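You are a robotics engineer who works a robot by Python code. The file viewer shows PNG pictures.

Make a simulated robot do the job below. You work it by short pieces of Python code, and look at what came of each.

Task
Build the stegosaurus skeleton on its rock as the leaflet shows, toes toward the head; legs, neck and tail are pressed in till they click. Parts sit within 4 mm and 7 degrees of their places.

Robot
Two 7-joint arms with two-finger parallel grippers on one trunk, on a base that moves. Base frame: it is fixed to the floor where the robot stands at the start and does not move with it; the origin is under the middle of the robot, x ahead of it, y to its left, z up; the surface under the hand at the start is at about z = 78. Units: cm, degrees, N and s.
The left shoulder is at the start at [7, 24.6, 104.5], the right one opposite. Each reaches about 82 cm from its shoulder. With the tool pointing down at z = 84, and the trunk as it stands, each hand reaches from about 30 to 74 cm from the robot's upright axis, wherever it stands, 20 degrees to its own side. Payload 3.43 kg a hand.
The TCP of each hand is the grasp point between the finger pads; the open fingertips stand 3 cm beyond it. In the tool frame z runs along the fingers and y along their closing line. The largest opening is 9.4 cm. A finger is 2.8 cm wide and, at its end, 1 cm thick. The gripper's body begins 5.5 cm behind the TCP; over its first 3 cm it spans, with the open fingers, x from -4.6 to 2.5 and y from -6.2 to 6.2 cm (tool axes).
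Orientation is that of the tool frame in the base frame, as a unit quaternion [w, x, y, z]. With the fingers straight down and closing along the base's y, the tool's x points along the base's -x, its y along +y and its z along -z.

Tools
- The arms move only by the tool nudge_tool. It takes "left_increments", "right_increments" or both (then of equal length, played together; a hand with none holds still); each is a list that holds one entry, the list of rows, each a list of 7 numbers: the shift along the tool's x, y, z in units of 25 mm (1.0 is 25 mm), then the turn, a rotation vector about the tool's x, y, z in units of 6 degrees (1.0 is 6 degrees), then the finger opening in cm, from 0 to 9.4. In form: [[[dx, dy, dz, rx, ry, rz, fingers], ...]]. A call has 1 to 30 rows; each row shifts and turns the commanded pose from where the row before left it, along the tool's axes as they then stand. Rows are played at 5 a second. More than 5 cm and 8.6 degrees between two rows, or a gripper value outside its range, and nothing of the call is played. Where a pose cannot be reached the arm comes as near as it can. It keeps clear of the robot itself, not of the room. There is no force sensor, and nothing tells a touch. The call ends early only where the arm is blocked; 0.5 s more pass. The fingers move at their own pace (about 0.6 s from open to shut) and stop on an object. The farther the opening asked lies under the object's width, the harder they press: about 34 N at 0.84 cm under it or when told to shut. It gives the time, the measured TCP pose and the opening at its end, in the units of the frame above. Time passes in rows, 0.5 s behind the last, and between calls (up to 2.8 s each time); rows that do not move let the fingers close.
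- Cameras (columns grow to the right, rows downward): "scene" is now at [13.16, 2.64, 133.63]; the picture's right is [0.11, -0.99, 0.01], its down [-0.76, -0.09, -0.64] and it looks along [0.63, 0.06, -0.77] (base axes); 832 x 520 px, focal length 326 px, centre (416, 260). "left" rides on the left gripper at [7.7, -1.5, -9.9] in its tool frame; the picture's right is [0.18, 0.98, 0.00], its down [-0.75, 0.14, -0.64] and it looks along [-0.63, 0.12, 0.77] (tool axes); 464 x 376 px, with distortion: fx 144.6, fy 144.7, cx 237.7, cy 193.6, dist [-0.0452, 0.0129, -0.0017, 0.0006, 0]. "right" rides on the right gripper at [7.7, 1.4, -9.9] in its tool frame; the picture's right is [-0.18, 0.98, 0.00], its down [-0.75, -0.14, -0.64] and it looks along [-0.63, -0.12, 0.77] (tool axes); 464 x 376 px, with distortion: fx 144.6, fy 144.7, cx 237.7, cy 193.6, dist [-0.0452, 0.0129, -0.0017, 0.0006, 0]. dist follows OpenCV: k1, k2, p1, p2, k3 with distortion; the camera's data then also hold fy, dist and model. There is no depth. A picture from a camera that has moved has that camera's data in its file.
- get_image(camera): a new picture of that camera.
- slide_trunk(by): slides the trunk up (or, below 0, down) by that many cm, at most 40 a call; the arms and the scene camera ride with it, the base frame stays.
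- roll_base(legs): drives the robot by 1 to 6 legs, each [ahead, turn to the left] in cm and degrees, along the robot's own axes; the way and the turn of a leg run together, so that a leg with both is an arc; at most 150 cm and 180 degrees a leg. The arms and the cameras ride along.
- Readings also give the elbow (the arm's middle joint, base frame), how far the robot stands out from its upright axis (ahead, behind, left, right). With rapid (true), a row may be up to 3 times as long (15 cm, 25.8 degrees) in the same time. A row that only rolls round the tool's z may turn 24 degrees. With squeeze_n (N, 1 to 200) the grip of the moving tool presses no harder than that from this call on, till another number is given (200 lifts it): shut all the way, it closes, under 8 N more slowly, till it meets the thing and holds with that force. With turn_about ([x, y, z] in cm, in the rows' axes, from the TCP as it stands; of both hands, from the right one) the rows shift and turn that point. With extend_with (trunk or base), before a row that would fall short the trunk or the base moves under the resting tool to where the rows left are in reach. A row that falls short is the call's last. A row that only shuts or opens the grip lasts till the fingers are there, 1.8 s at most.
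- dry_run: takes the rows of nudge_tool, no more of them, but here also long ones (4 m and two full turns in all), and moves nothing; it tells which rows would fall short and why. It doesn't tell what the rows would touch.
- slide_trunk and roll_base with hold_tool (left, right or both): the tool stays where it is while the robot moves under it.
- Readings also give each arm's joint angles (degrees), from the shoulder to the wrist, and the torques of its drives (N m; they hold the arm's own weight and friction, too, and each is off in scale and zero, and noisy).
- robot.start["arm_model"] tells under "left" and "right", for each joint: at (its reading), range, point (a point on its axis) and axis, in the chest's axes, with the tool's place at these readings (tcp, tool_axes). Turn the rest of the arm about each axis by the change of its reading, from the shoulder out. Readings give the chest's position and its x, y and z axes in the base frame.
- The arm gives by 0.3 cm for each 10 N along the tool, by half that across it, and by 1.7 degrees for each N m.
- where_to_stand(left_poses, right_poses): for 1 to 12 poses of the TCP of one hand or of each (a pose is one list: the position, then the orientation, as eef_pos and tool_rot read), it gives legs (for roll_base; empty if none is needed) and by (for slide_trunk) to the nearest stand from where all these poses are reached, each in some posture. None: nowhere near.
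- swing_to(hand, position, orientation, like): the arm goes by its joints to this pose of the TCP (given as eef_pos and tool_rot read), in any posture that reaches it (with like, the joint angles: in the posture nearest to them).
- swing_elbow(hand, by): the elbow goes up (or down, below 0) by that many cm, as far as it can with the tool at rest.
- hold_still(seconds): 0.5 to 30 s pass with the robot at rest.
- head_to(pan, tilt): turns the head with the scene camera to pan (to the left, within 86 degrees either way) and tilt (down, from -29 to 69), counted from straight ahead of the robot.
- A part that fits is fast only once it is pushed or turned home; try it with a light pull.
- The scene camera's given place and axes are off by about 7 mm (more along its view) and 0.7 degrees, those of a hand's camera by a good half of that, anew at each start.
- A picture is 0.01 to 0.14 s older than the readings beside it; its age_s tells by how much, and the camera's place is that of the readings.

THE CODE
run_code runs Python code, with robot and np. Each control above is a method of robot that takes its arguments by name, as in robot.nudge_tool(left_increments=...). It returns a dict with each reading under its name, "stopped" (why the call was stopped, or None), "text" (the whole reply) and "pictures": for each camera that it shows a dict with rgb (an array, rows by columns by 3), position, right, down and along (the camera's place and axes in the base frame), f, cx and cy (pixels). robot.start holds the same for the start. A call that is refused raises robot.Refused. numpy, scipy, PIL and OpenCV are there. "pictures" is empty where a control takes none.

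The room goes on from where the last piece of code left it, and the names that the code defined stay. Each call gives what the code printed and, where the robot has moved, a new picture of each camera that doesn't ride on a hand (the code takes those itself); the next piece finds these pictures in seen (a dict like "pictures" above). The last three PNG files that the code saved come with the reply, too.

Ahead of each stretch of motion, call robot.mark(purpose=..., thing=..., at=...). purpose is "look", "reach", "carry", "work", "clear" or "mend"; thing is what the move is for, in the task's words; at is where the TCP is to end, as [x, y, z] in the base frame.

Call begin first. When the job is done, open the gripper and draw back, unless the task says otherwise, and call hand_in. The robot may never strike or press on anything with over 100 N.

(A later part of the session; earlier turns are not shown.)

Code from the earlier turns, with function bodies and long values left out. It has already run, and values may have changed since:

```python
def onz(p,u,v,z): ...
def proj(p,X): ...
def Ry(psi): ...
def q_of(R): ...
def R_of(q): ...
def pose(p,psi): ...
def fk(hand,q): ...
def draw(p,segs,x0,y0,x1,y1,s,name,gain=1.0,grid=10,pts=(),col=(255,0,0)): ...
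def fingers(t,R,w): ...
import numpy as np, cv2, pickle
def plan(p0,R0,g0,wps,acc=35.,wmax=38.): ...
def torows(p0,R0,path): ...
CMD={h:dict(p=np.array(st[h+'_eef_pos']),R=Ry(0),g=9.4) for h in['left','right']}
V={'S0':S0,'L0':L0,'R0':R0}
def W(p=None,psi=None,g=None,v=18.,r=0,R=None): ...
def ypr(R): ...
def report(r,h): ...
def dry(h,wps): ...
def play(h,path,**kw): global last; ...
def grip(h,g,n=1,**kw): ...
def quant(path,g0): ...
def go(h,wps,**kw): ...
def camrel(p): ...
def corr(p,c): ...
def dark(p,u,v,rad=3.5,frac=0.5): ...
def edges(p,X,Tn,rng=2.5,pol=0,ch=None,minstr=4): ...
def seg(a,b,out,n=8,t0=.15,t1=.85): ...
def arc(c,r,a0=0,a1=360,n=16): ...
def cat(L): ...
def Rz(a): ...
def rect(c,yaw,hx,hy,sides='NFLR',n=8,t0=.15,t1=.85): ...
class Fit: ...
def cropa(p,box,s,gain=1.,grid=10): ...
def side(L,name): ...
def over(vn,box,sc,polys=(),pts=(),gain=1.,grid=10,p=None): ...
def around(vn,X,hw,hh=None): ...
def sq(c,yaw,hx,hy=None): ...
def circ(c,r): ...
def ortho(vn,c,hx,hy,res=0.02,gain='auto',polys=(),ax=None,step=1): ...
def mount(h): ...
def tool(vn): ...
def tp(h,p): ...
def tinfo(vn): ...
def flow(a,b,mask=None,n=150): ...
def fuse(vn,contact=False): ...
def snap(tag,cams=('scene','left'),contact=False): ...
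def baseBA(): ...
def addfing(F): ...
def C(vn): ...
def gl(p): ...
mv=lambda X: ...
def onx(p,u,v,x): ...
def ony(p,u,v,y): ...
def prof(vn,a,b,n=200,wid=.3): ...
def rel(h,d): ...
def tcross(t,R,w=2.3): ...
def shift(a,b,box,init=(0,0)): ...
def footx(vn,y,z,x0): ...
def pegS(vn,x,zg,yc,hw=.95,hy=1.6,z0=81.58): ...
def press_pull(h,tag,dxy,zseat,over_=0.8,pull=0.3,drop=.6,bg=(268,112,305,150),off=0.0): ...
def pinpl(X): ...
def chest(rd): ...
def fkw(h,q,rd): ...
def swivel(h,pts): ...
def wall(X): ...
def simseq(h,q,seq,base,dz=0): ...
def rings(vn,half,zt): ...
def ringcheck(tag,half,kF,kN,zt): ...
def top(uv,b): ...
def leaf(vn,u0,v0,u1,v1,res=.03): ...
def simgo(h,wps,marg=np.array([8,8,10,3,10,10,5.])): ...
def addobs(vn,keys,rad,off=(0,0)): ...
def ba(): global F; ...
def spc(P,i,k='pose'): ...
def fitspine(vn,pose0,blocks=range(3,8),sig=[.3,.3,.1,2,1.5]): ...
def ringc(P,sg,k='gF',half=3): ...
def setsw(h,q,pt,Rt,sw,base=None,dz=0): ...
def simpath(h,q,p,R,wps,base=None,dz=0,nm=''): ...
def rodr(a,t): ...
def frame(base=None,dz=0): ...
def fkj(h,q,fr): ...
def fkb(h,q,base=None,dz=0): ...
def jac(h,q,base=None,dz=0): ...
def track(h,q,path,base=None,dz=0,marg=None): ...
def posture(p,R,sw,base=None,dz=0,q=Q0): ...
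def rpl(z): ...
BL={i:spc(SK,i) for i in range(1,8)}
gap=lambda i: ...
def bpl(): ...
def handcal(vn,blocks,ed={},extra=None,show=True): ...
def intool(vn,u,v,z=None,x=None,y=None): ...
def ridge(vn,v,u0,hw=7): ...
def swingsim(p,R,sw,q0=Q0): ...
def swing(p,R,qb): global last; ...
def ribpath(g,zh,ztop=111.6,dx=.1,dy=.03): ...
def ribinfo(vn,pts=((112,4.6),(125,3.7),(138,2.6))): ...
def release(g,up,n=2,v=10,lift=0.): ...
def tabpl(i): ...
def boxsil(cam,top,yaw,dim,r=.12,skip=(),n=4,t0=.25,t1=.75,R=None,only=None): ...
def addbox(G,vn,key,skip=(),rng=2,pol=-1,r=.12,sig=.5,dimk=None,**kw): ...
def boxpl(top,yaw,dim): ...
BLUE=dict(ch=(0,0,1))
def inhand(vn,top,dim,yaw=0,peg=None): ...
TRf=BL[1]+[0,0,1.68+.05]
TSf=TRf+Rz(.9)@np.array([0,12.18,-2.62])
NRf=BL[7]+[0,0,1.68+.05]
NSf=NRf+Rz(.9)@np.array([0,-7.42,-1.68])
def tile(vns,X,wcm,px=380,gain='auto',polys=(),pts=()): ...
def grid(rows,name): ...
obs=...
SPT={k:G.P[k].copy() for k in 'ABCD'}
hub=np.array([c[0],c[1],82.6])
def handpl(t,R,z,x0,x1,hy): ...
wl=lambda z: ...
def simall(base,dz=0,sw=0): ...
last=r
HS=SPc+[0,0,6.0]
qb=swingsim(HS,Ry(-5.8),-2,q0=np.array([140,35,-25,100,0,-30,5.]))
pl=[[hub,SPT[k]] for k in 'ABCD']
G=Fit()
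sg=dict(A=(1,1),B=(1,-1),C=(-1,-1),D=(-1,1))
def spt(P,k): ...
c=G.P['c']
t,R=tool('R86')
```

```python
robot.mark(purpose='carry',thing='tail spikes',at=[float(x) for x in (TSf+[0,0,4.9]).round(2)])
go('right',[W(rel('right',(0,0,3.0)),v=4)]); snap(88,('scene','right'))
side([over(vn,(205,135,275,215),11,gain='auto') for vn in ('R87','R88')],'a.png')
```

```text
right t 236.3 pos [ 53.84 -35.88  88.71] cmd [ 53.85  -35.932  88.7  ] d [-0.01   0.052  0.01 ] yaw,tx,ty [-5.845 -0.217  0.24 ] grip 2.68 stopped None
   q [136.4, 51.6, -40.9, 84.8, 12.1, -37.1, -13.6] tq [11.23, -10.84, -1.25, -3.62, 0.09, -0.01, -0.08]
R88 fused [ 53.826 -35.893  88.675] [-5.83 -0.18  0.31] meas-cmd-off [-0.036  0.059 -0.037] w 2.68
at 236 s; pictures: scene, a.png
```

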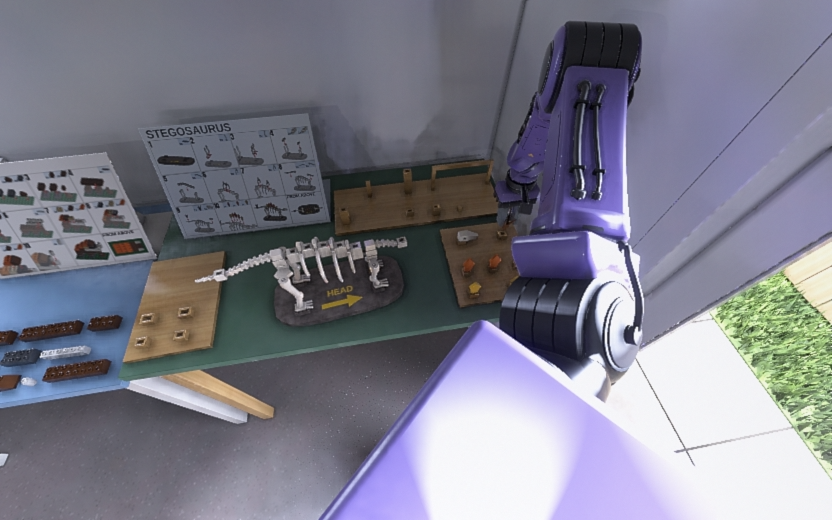

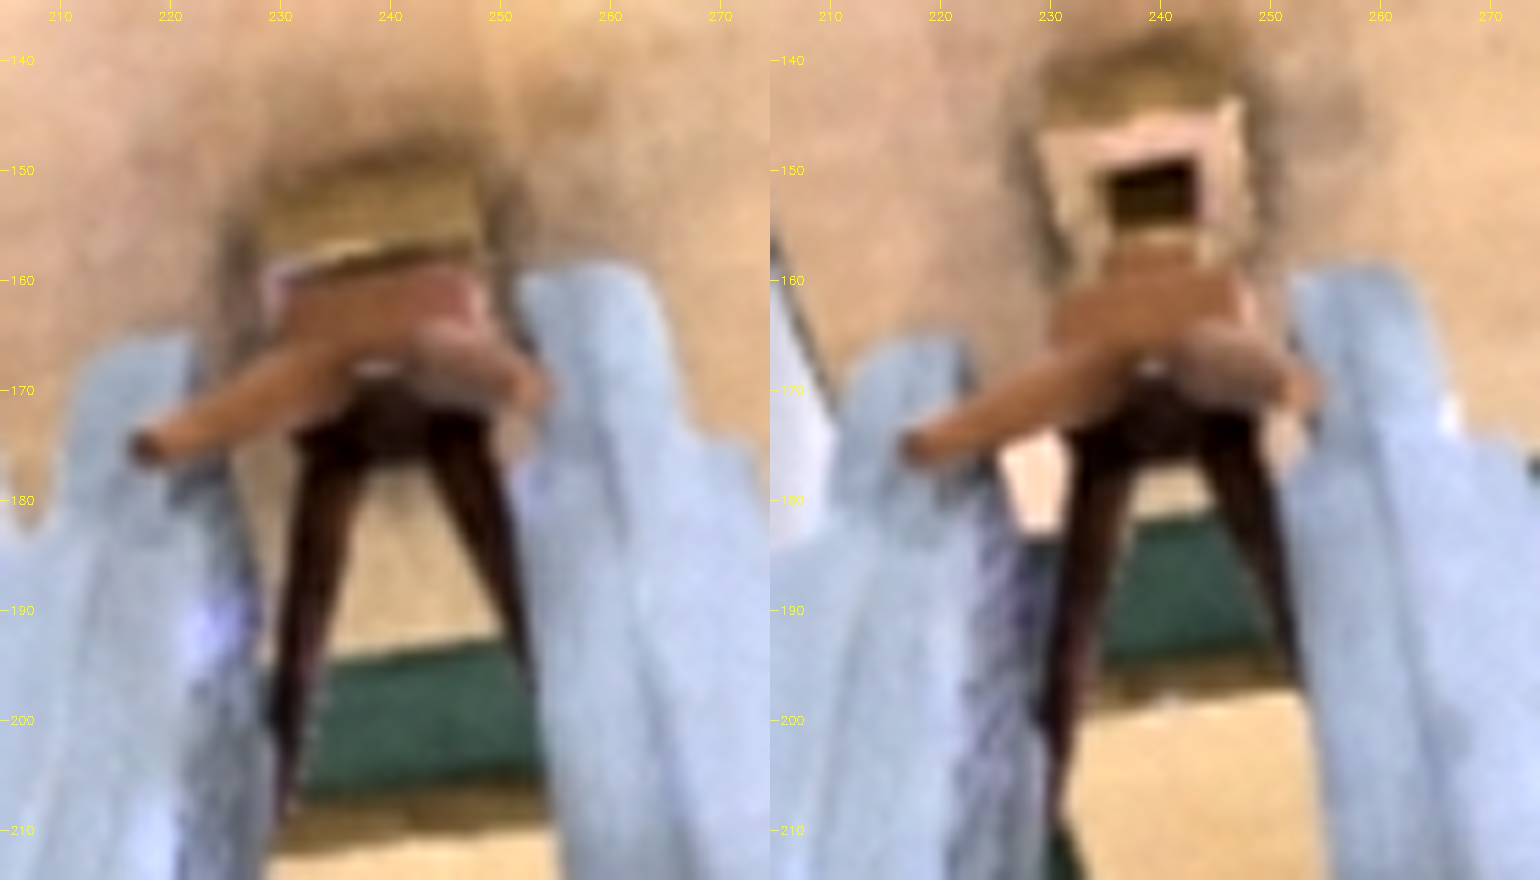

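```python
G=Fit(); G.par('h',[53.85,-35.95,80.8],[.3,.3,1])
G.pt('R88','h',*dark(V['R88'],239.3,152.2,6),.4); u=proj(C('S88'),G.P['h'])[0]; print(u); G.pt('S88','h',*dark(V['S88'],*u,2.2),.5); G.solve(); G.show(thr=.1)
for z in (80.7,80.9,81.1): print(z,onz(C('R88'),*dark(V['R88'],239.3,152.2,6),z-.1).round(2),[onz(C('R88'),u,v,z).round(2) for u,v in((228.7,146.8),(247.3,143.4))],[onz(C('R86'),u,v,z).round(2) for u,v in((228.3,157.6),(248.3,154.2))])
Pt=np.array([53.85,-35.95,80.9]); pl=boxpl(Pt,-5.5,(1.9,2.4,1.8))
grid([tile(['S37','R68','S88','R88'],Pt,2.5,polys=pl),tile(['S37','R68','S88','R88'],Pt,2.5),tile(['R85','R86','R84','S85'],Pt,2.5,polys=pl)],'a.png')
```

```text
[502.23  232.453]
h [ 53.761 -35.868  80.631] +- [0.14 0.07 0.31]
cost 0.1
80.7 [ 53.77 -35.87  80.6 ] [array([ 52.68, -36.91,  80.7 ]), array([ 52.92, -34.61,  80.7 ])] [array([ 52.67, -36.81,  80.7 ]), array([ 52.91, -34.67,  80.7 ])]
80.9 [ 53.68 -35.84  80.8 ] [array([ 52.6 , -36.87,  80.9 ]), array([ 52.84, -34.6 ,  80.9 ])] [array([ 52.59, -36.77,  80.9 ]), array([ 52.82, -34.66,  80.9 ])]
81.1 [ 53.6  -35.82  81.  ] [array([ 52.53, -36.83,  81.1 ]), array([ 52.76, -34.59,  81.1 ])] [array([ 52.5 , -36.73,  81.1 ]), array([ 52.73, -34.65,  81.1 ])]
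at 236 s; pictures: a.png
```

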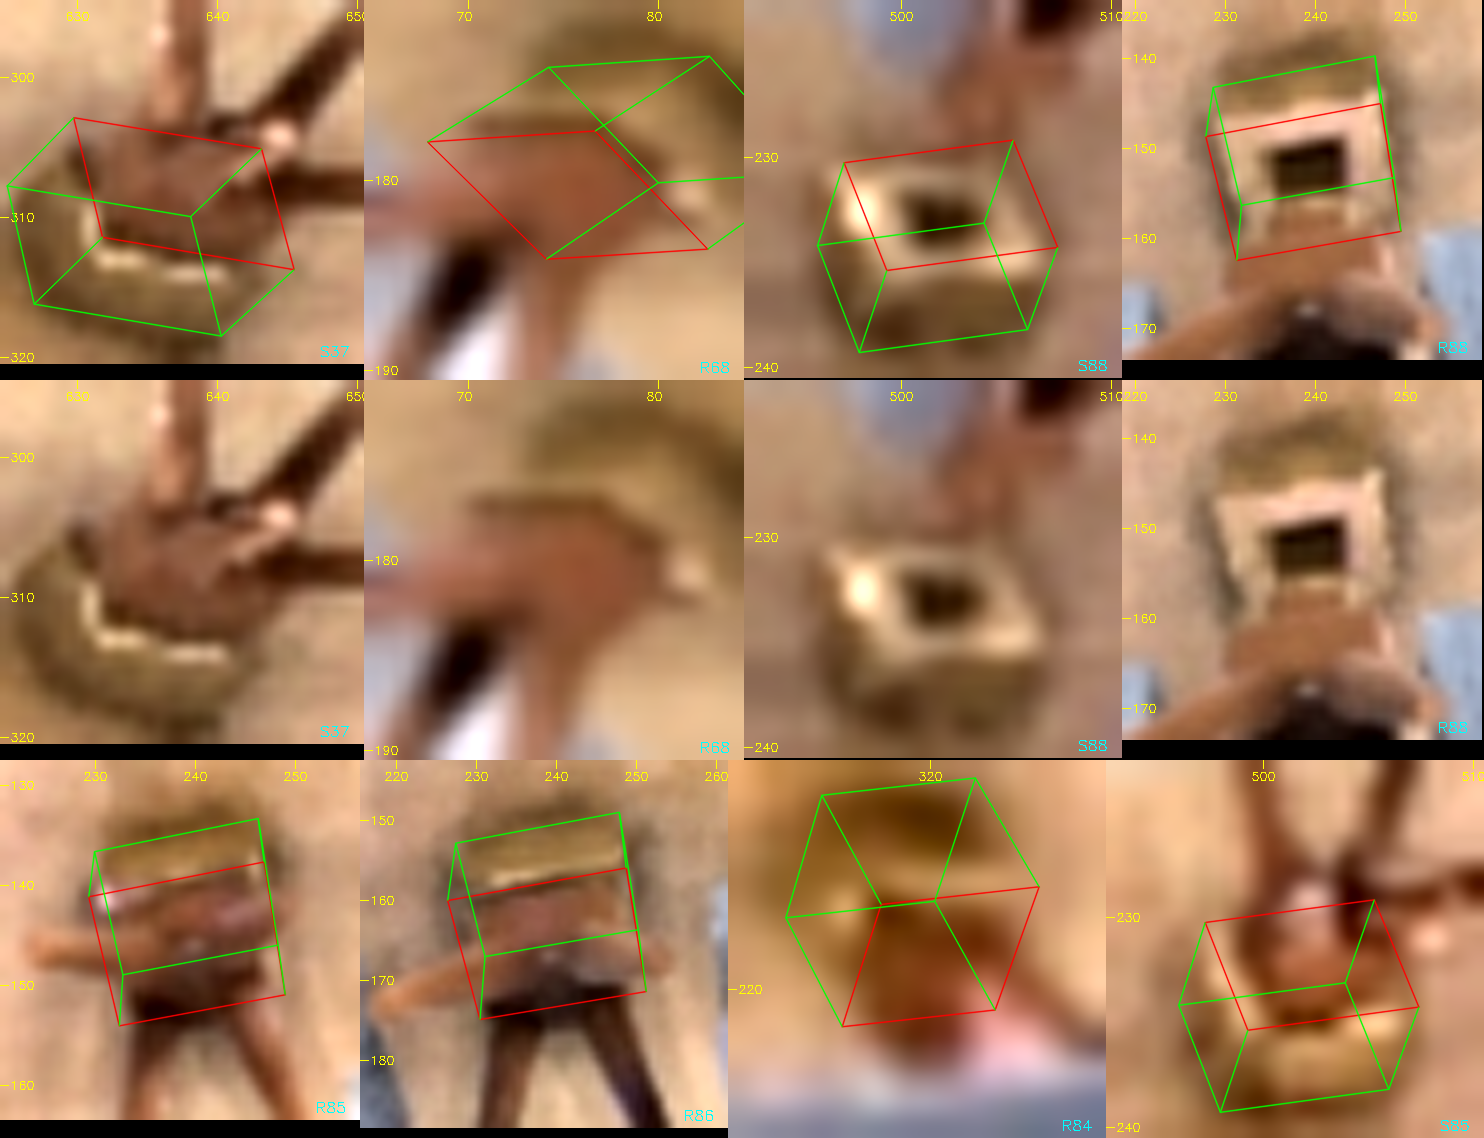

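```python
print([intool('R88',u,v,z=6.35).round(2) for u,v in((235.2,158),(243.3,156.7))])
ZS=TSf[2]+5.15; tx,ty=TSf[0]+.0,TSf[1]+.06
wps=[W(rel('right',(0,0,7)),v=12,r=5),W((56.5,-5,104),v=20,r=14),W((54.5,26,107.3),v=20,r=7),W((tx,ty,107.0),.9,v=14,r=1.5),W((tx,ty,ZS+3.0),v=6)]
simpath('right',np.array(last['right_joint angles']),CMD['right']['p'],CMD['right']['R'],wps); dry('right',wps+[W((tx,ty,ZS),v=6)])
```

```text
[array([ 0.17, -0.42,  6.35]), array([0.16, 0.54, 6.35])]
         n27 q [116. -22.  -6.  46.  39. -81.  69.] j1max 147 j2min -22 |j6|min 37 j7max 70 j4max 102 elb [ 27.   9. 133.] sw -14 d 59.7 wall 13.5
30 rows: every row is in reach
at 236 s; pictures: scene
```

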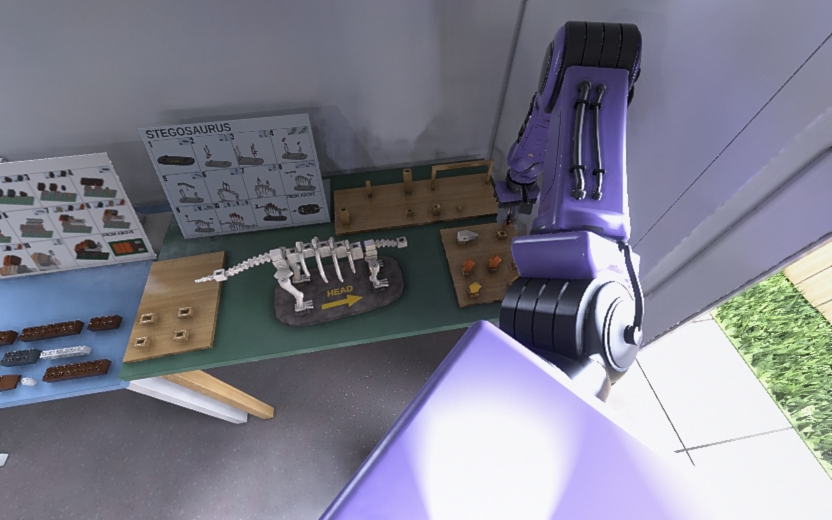

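```python
go('right',wps); snap(89,('scene','right')); print(last['right_elbow'])
side([over('R88',(215,130,265,185),14,gain='auto'),over('R89',(215,130,265,185),14,gain='auto',polys=[sq(TSf,.9,.8,1.05)])],'a.png')
side([over('R89',(60,60,300,220),4,polys=[sq(TSf,.9,.8,1.05),sq(TRf,.9,.85,1.07),sq(BL[2],.9,.914,1.167)]),over('S89',(180,220,300,310),7,polys=[sq(TSf,.9,.8,1.05)])],'b.png')
```

```text
right t 243.0 pos [ 48.3   33.23 104.55] cmd [ 48.322  33.223 104.624] d [-0.022  0.007 -0.074] yaw,tx,ty [ 0.688 -0.114 -0.115] grip 2.68 stopped None
   q [115.5, -15.6, 7.4, 46.3, 22.5, -80.3, 74.7] tq [23.04, 4.14, -0.56, -5.9, 0.02, 0.13, -0.12]
R89 fused [ 48.237  33.289 104.564] [ 0.66 -0.21 -0.1 ] meas-cmd-off [-0.127  0.099 -0.09 ] w 2.68
[27.89, 7.23, 133.49]
at 243 s; pictures: scene, a.png, b.png
```

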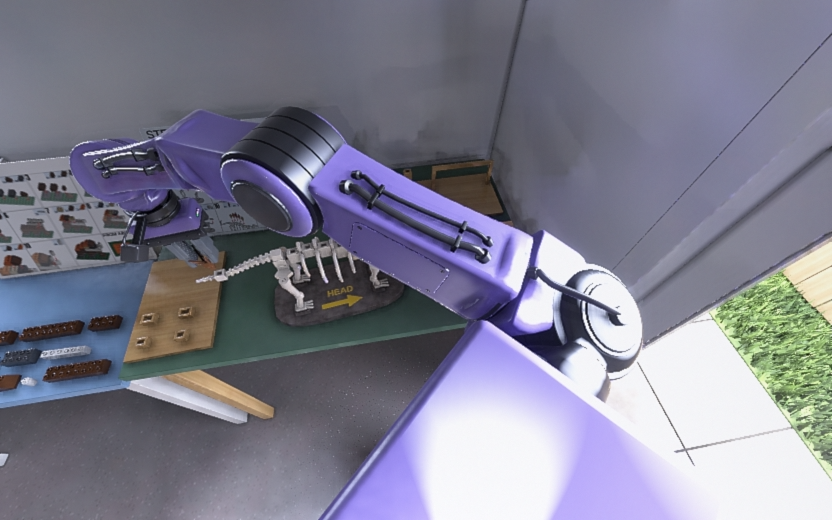

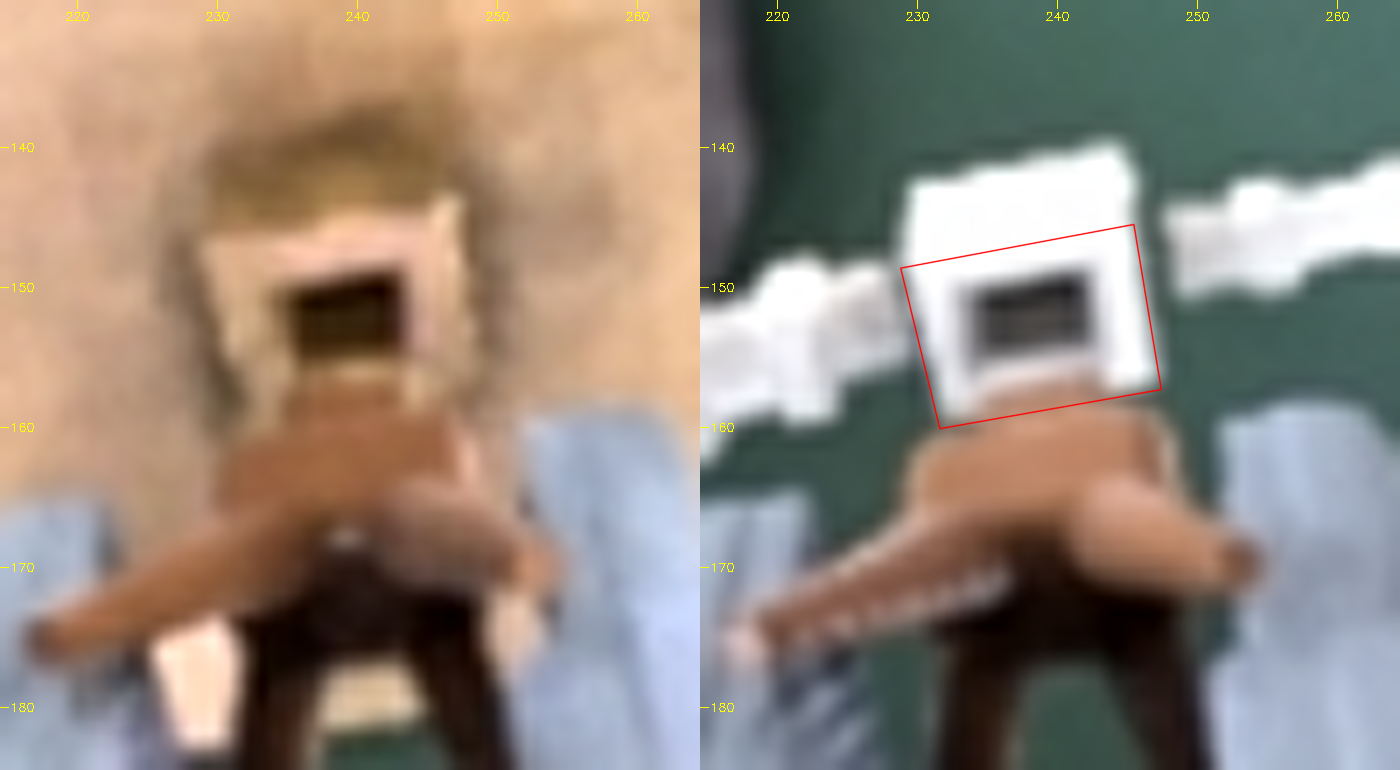

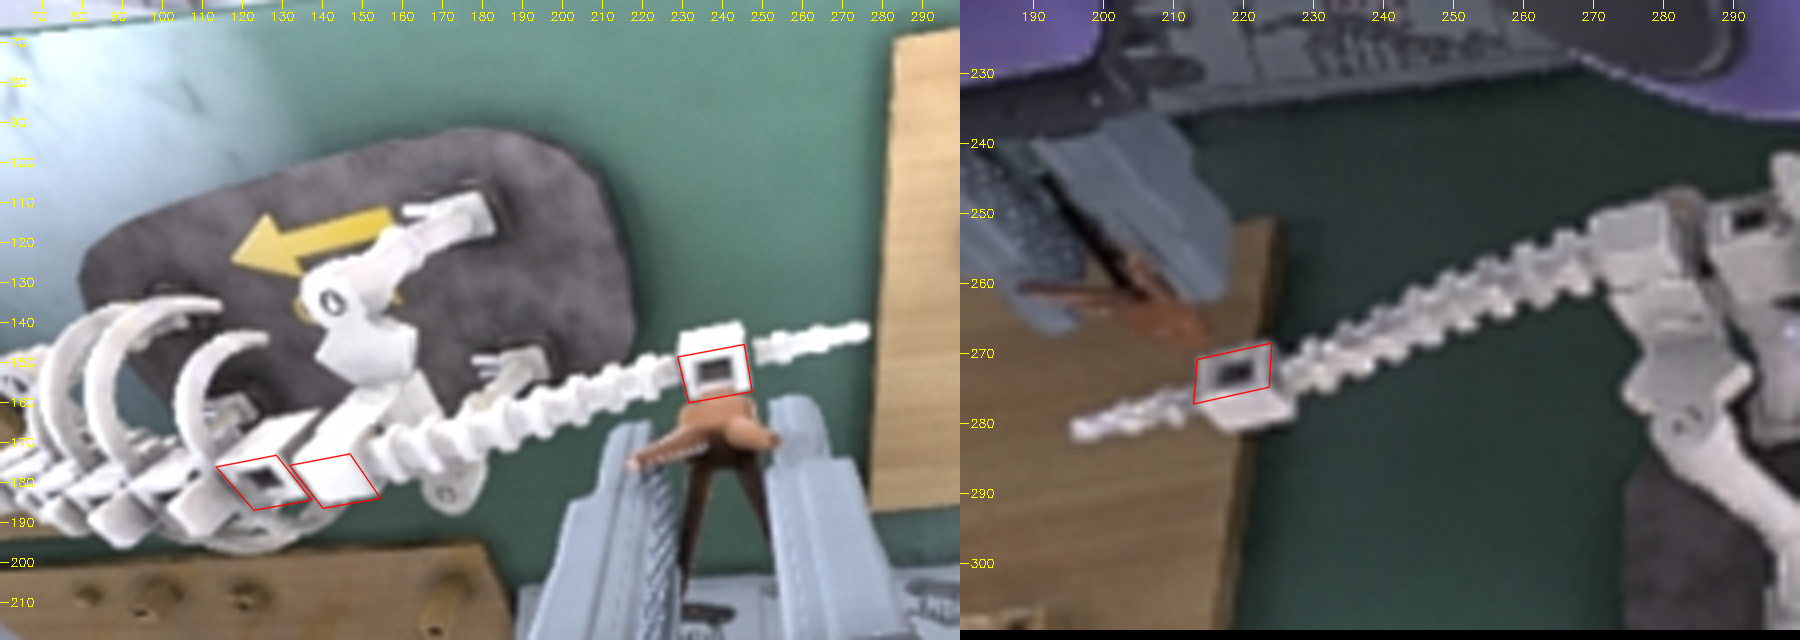

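```python
p0=rel('right',(0.0,-.17,0))
go('right',[W(p0+[0,0,-.8],v=3.5,r=.4),W((p0[0],p0[1],ZS+.22),v=2.0)]); snap(90,('scene','right'))
print('tail tip',shift('S89','S90',(192,272,212,286)),'bl2',shift('S89','S90',(285,244,300,262)))
side([over('R87',(215,140,265,190),14,gain='auto'),over('R90',(215,140,265,190),14,gain='auto',polys=[sq(TSf,.9,.8,1.05)])],'a.png')
side([over(vn,(185,240,250,295),12) for vn in ('S89','S90')],'b.png')
```

```text
right t 244.9 pos [ 48.42  33.08 102.07] cmd [ 48.322  33.053 101.844] d [0.098 0.027 0.226] yaw,tx,ty [ 0.687  0.115 -0.114] grip 2.68 stopped None
   q [113.4, -15.7, 6.7, 47.1, 21.4, -76.4, 73.1] tq [20.53, 4.41, -1.29, -4.62, -0.26, -0.54, -0.07]
R90 fused [ 48.305  33.077 101.926] [ 0.72  0.08 -0.07] meas-cmd-off [-0.025  0.036  0.123] w 2.68
tail tip (array([2.37, 1.9 ], dtype=float32), 0.986) bl2 (array([-1.46, -0.57], dtype=float32), 0.975)
at 245 s; pictures: scene, a.png, b.png
```

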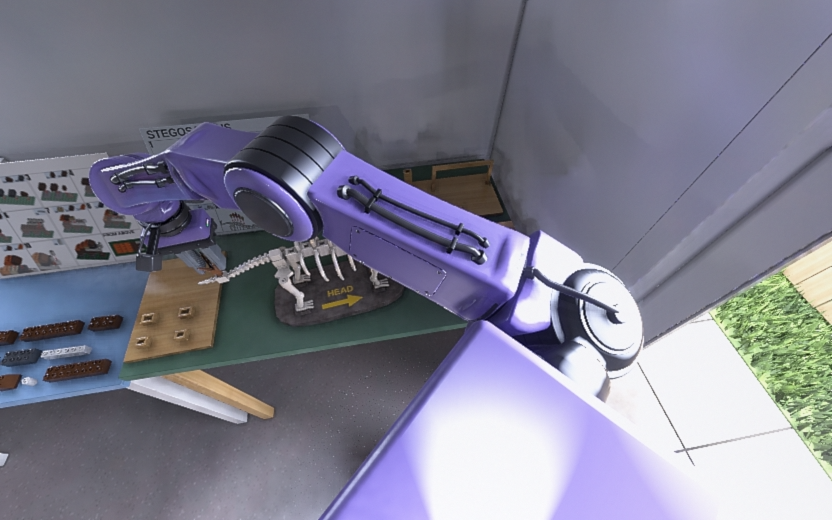

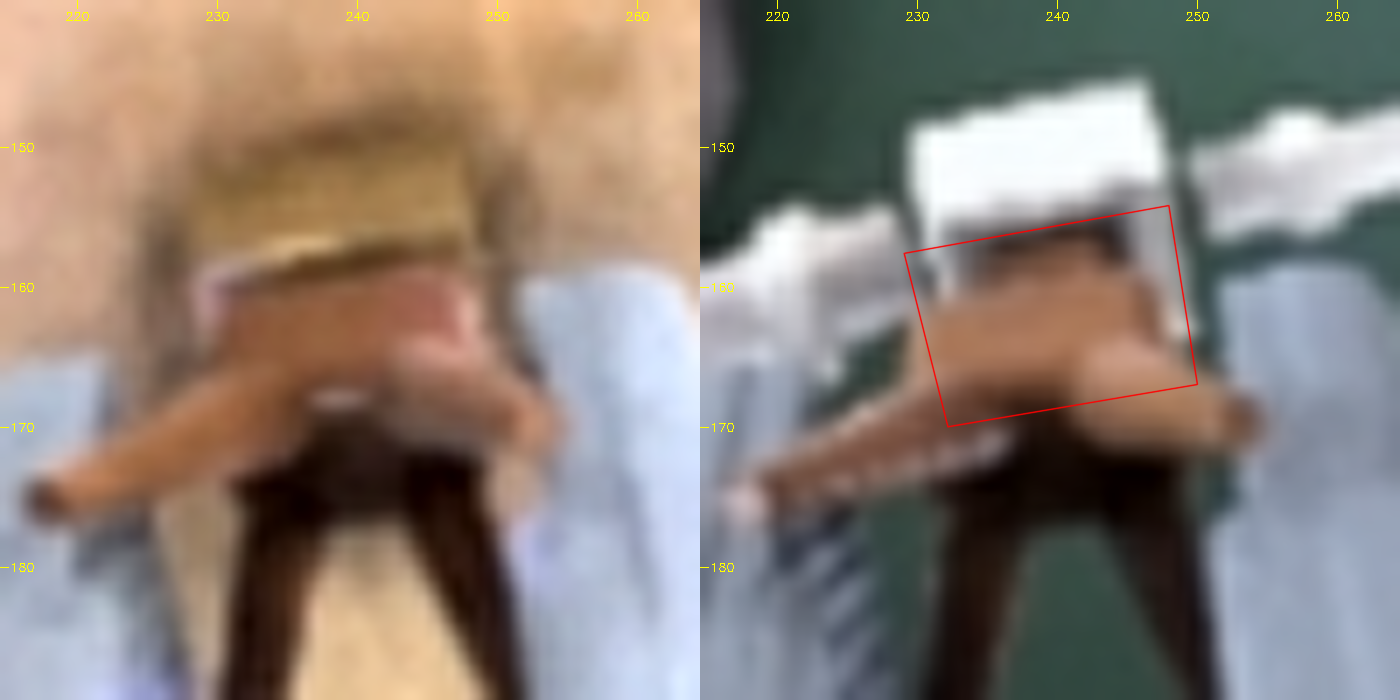

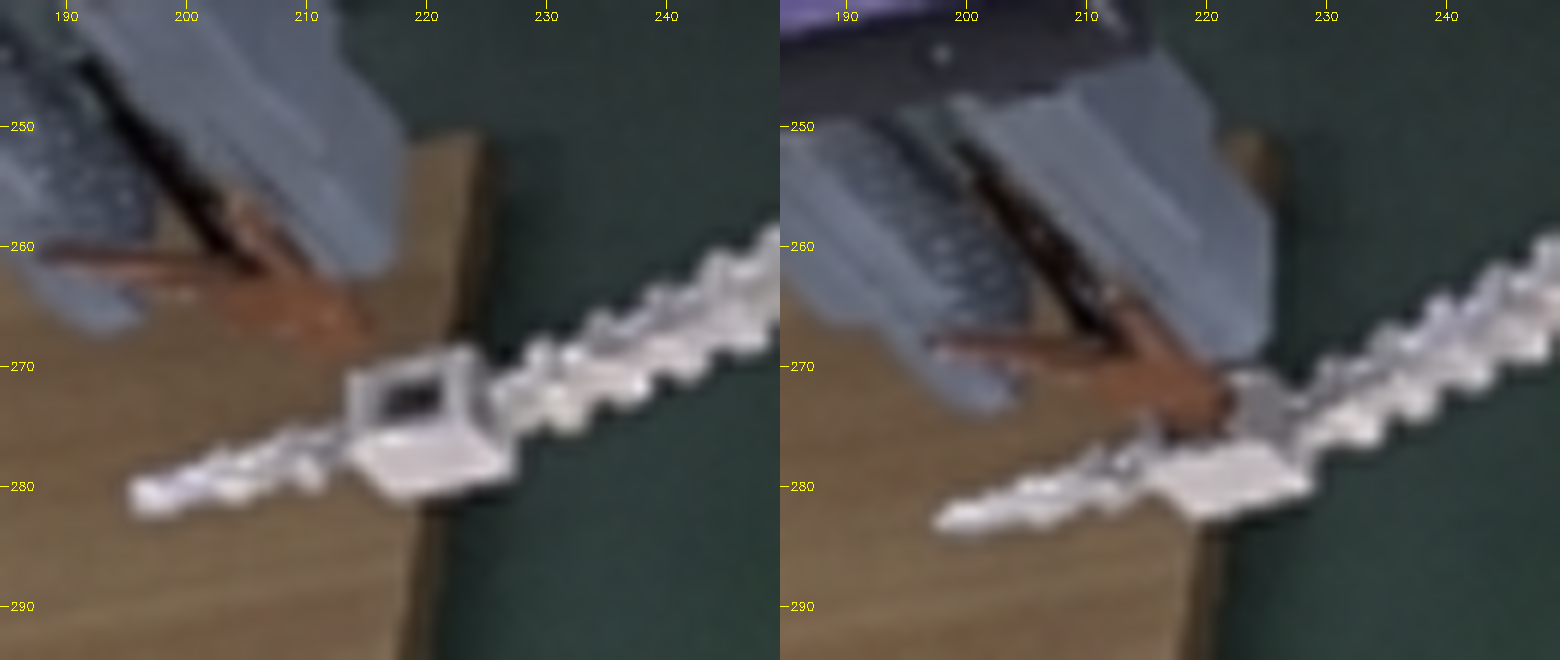

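```python
pl=[sq(BL[i],.9,.914,1.167) for i in (2,3,4,5,6)]+[sq(TRf,.9,.85,1.07),sq(TSf,.9,.8,1.05),sq(NRf,.9,.85,1.07),sq(NSf,.9,.75,1.0)]
grid([[over(vn,(0,90,300,215),6,polys=pl,gain=.9)] for vn in ('R89','R90')],'a.png')
grid([[over(vn,(190,230,420,320),7,polys=pl)] for vn in ('S89','S90')],'b.png')
side([over(vn,(222,138,256,175),22,gain=1.0) for vn in ('R89','R90')],'c.png')
```

```text
at 245 s; pictures: a.png, b.png, c.png
```

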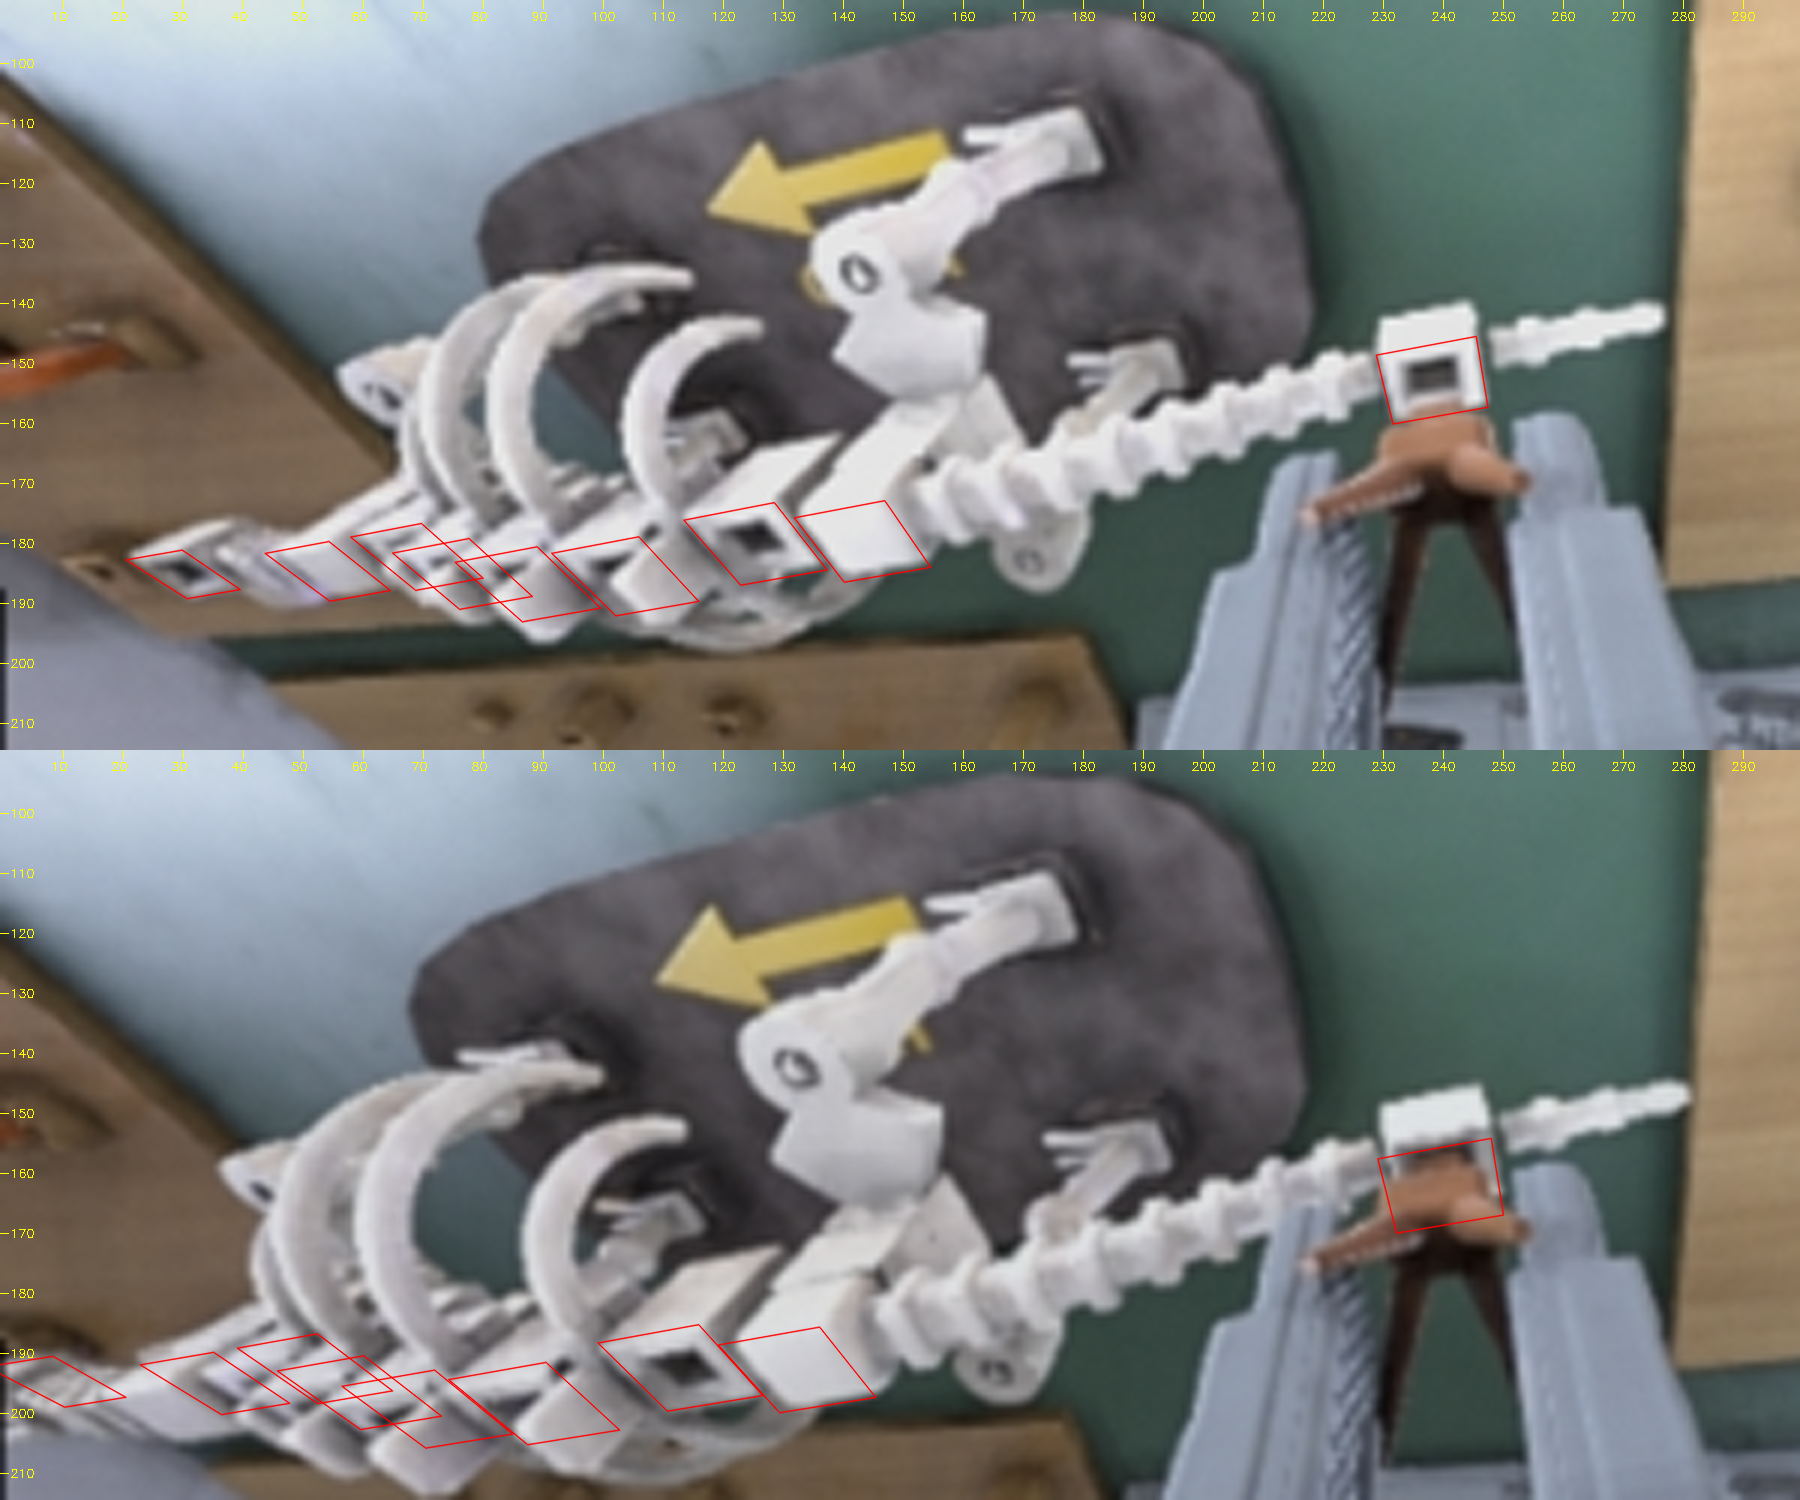

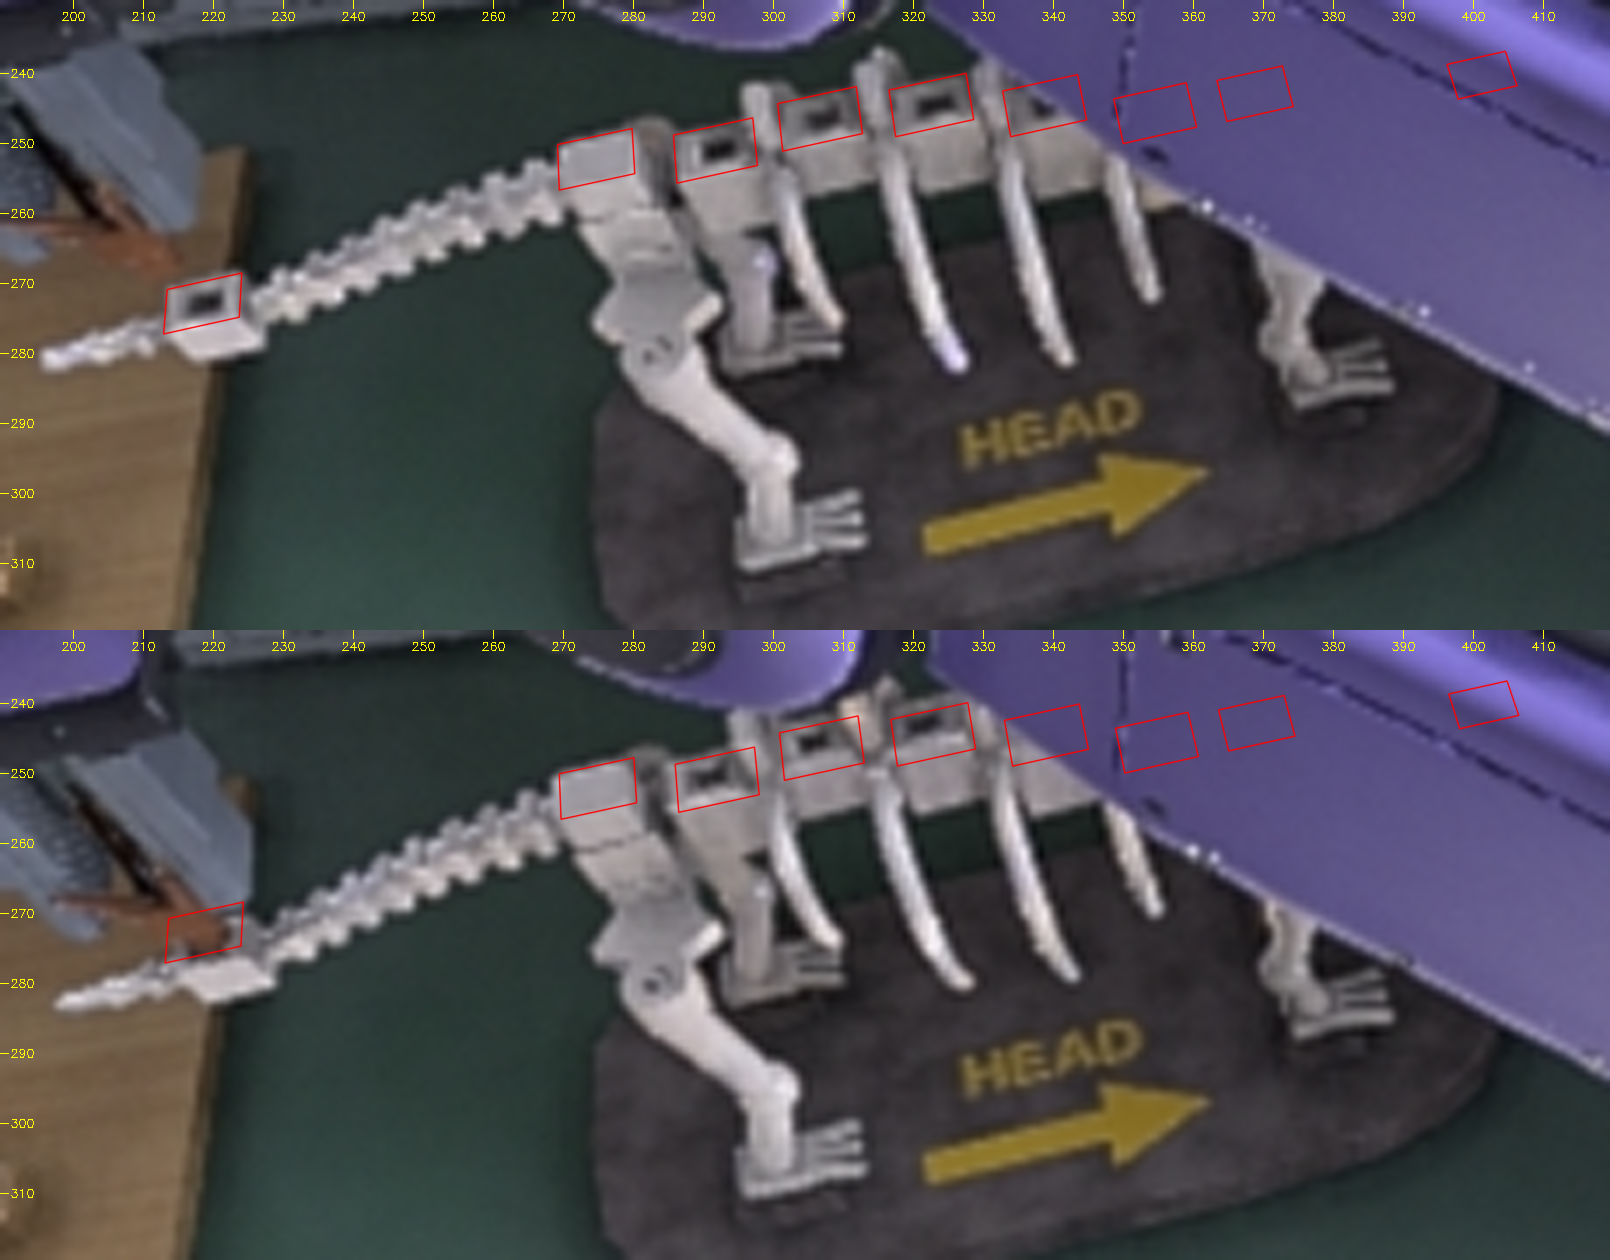

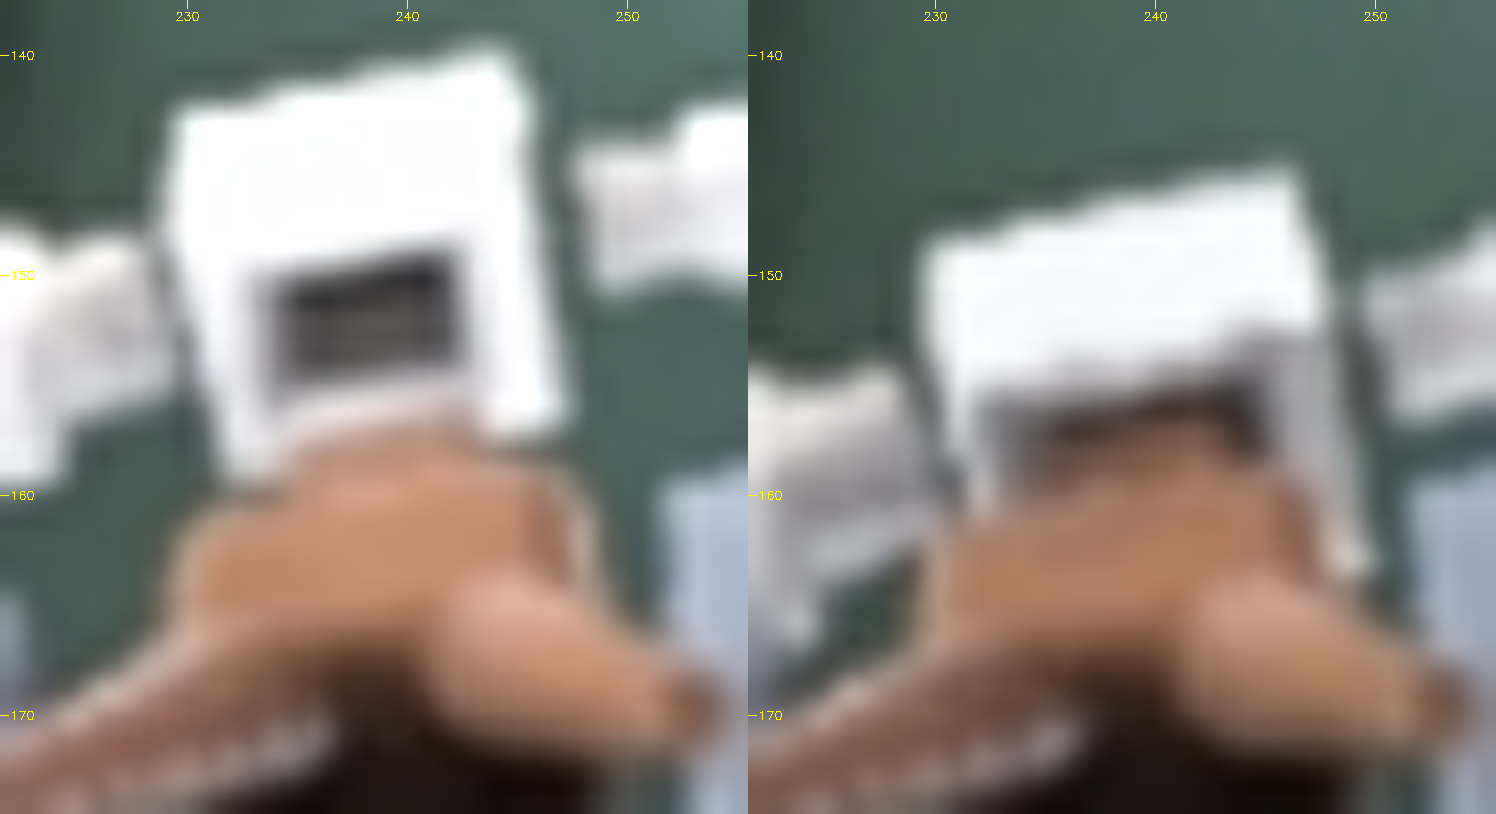

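```python
def Rx(a): c,s=np.cos(np.radians(a)),np.sin(np.radians(a)); return np.array([[1,0,0],[0,c,-s],[0,s,c]])
def sockfit(tag,top0,pit,dim,sk=('FT',),ssk=('R','L','T')):
    G=Fit(); G.par('c',top0,[.5,.5,.5]); G.par('d',dim,.02 if tag!=89 else .2)
    R_=Rz(.9)@Rx(pit)
    for vn,skip in (('R%d'%tag,sk),('S%d'%tag,ssk)):
        G.par('v'+vn,np.zeros(6),[.03]*3+[.04]*3); cam=C(vn)['position']; _,names=boxsil(cam,G.P['c'],0,G.P['d'],.02,skip,R=R_)
        for nme in names: G.ed(vn,lambda P,nme=nme,cam=cam:boxsil(cam,P['c'],0,P['d'],.02,only=[nme],R=R_,n=5,t0=.1,t1=.9)[0],rng=2,pol=-1,name=nme,**BLUE)
    return G
G=sockfit(89,TSf,0,[1.63,2.15,1.7],ssk=('RB','RT','LB','FR')); 
for vn,rad in (('R89',6),('S89',2.8)): G.pt(vn,lambda P:P['c']-[0,0,.13],*dark(V[vn],*proj(C(vn),TSf-[0,0,.13])[0],rad),.3)
G.solve((1.3,1,.7)); G.show(['c','d'],thr=.5); G89=G; t,R=tool('R89'); print('tool',R.T@(G.P['c']-t))
G=sockfit(90,TSf-[0,0,.55],-2.6,G89.P['d'],sk=('FT','FL','FR','RT'),ssk=('RB','RT','LB','FR','FT','LT')); G.solve((1.3,1,.7)); G.show(['c','d'],thr=.5); G90=G; t,R=tool('R90'); print('tool',R.T@(G.P['c']-t))
side([G89.view('R89',(222,135,256,172),12),G89.view('S89',(205,260,235,290),13),G90.view('R90',(222,135,256,172),12),G90.view('S90',(205,260,235,290),13)],'a.png')
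```

```text
c [48.292 33.161 96.446] +- [0.07 0.03 0.13]
d [1.718 2.026 1.679] +- [0.08 0.03 0.1 ]
cost 3.0
tool [-0.04  -0.1    8.118]
c [48.252 33.212 95.942] +- [0.07 0.03 0.15]
d [1.718 2.034 1.679] +- [0.02 0.02 0.02]
cost 1.7
tool [0.059 0.128 5.984]
at 245 s; pictures: a.png
```

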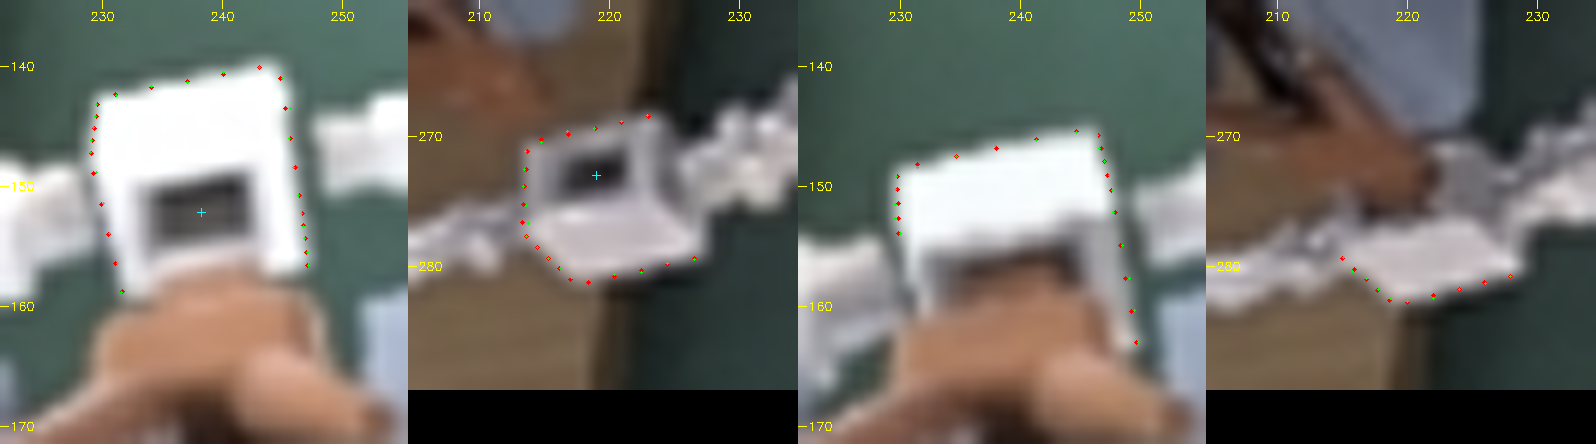

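```python
robot.mark(purpose='mend',thing='tail spikes',at=[48.18,33.08,101.8])
go('right',[W(rel('right',(-.03,0,.6)),v=1.5,r=.15),W(rel('right',(-.15,.03,.85)),v=1.5)]); snap(91,('scene','right'))
print('tail tip',shift('S89','S91',(192,272,212,286)),'bl2',shift('S89','S91',(285,244,300,262)),'ribs',shift('S89','S91',(318,262,360,285)),'rock',shift('S89','S91',(318,283,365,312)))
G=sockfit(91,TSf,0,G89.P['d'],sk=('FT','FL','FR','RT'),ssk=('RB','RT','LB','FR','FT','LT')); G.solve((1.3,1,.7)); G.show(['c','d'],thr=.5); G91=G; t,R=tool('R91'); print('tool',R.T@(G.P['c']-t))
side([over(vn,(222,138,256,175),22,gain=1.0) for vn in ('R90','R91')],'c.png')
grid([[over('R91',(0,90,300,215),6,polys=pl,gain=.9)],[over('S91',(190,230,420,320),7,polys=pl)]],'a.png')
```

```text
right t 245.9 pos [ 48.22  33.02 102.73] cmd [ 48.172  33.083 102.694] d [ 0.048 -0.063  0.036] yaw,tx,ty [ 0.802 -0.343 -0.117] grip 2.68 stopped None
   q [114.2, -15.8, 6.8, 47.2, 21.6, -77.7, 73.7] tq [22.09, 3.4, -0.17, -5.37, 0.23, 0.11, -0.07]
R91 fused [ 48.153  32.992 102.686] [ 0.77 -0.34 -0.09] meas-cmd-off [-0.028 -0.137 -0.011] w 2.68
tail tip (array([-0.24,  1.27], dtype=float32), 0.977) bl2 (array([-1.57, -0.01], dtype=float32), 0.988) ribs (array([-1.28, -0.71], dtype=float32), 0.972) rock (array([-0.21,  0.01], dtype=float32), 0.997)
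c [48.277 33.372 96.229] +- [0.07 0.04 0.15]
d [1.718 2.024 1.679] +- [0.02 0.02 0.02]
cost 1.7
tool [-0.12   0.417  6.455]
at 246 s; pictures: scene, c.png, a.png
```

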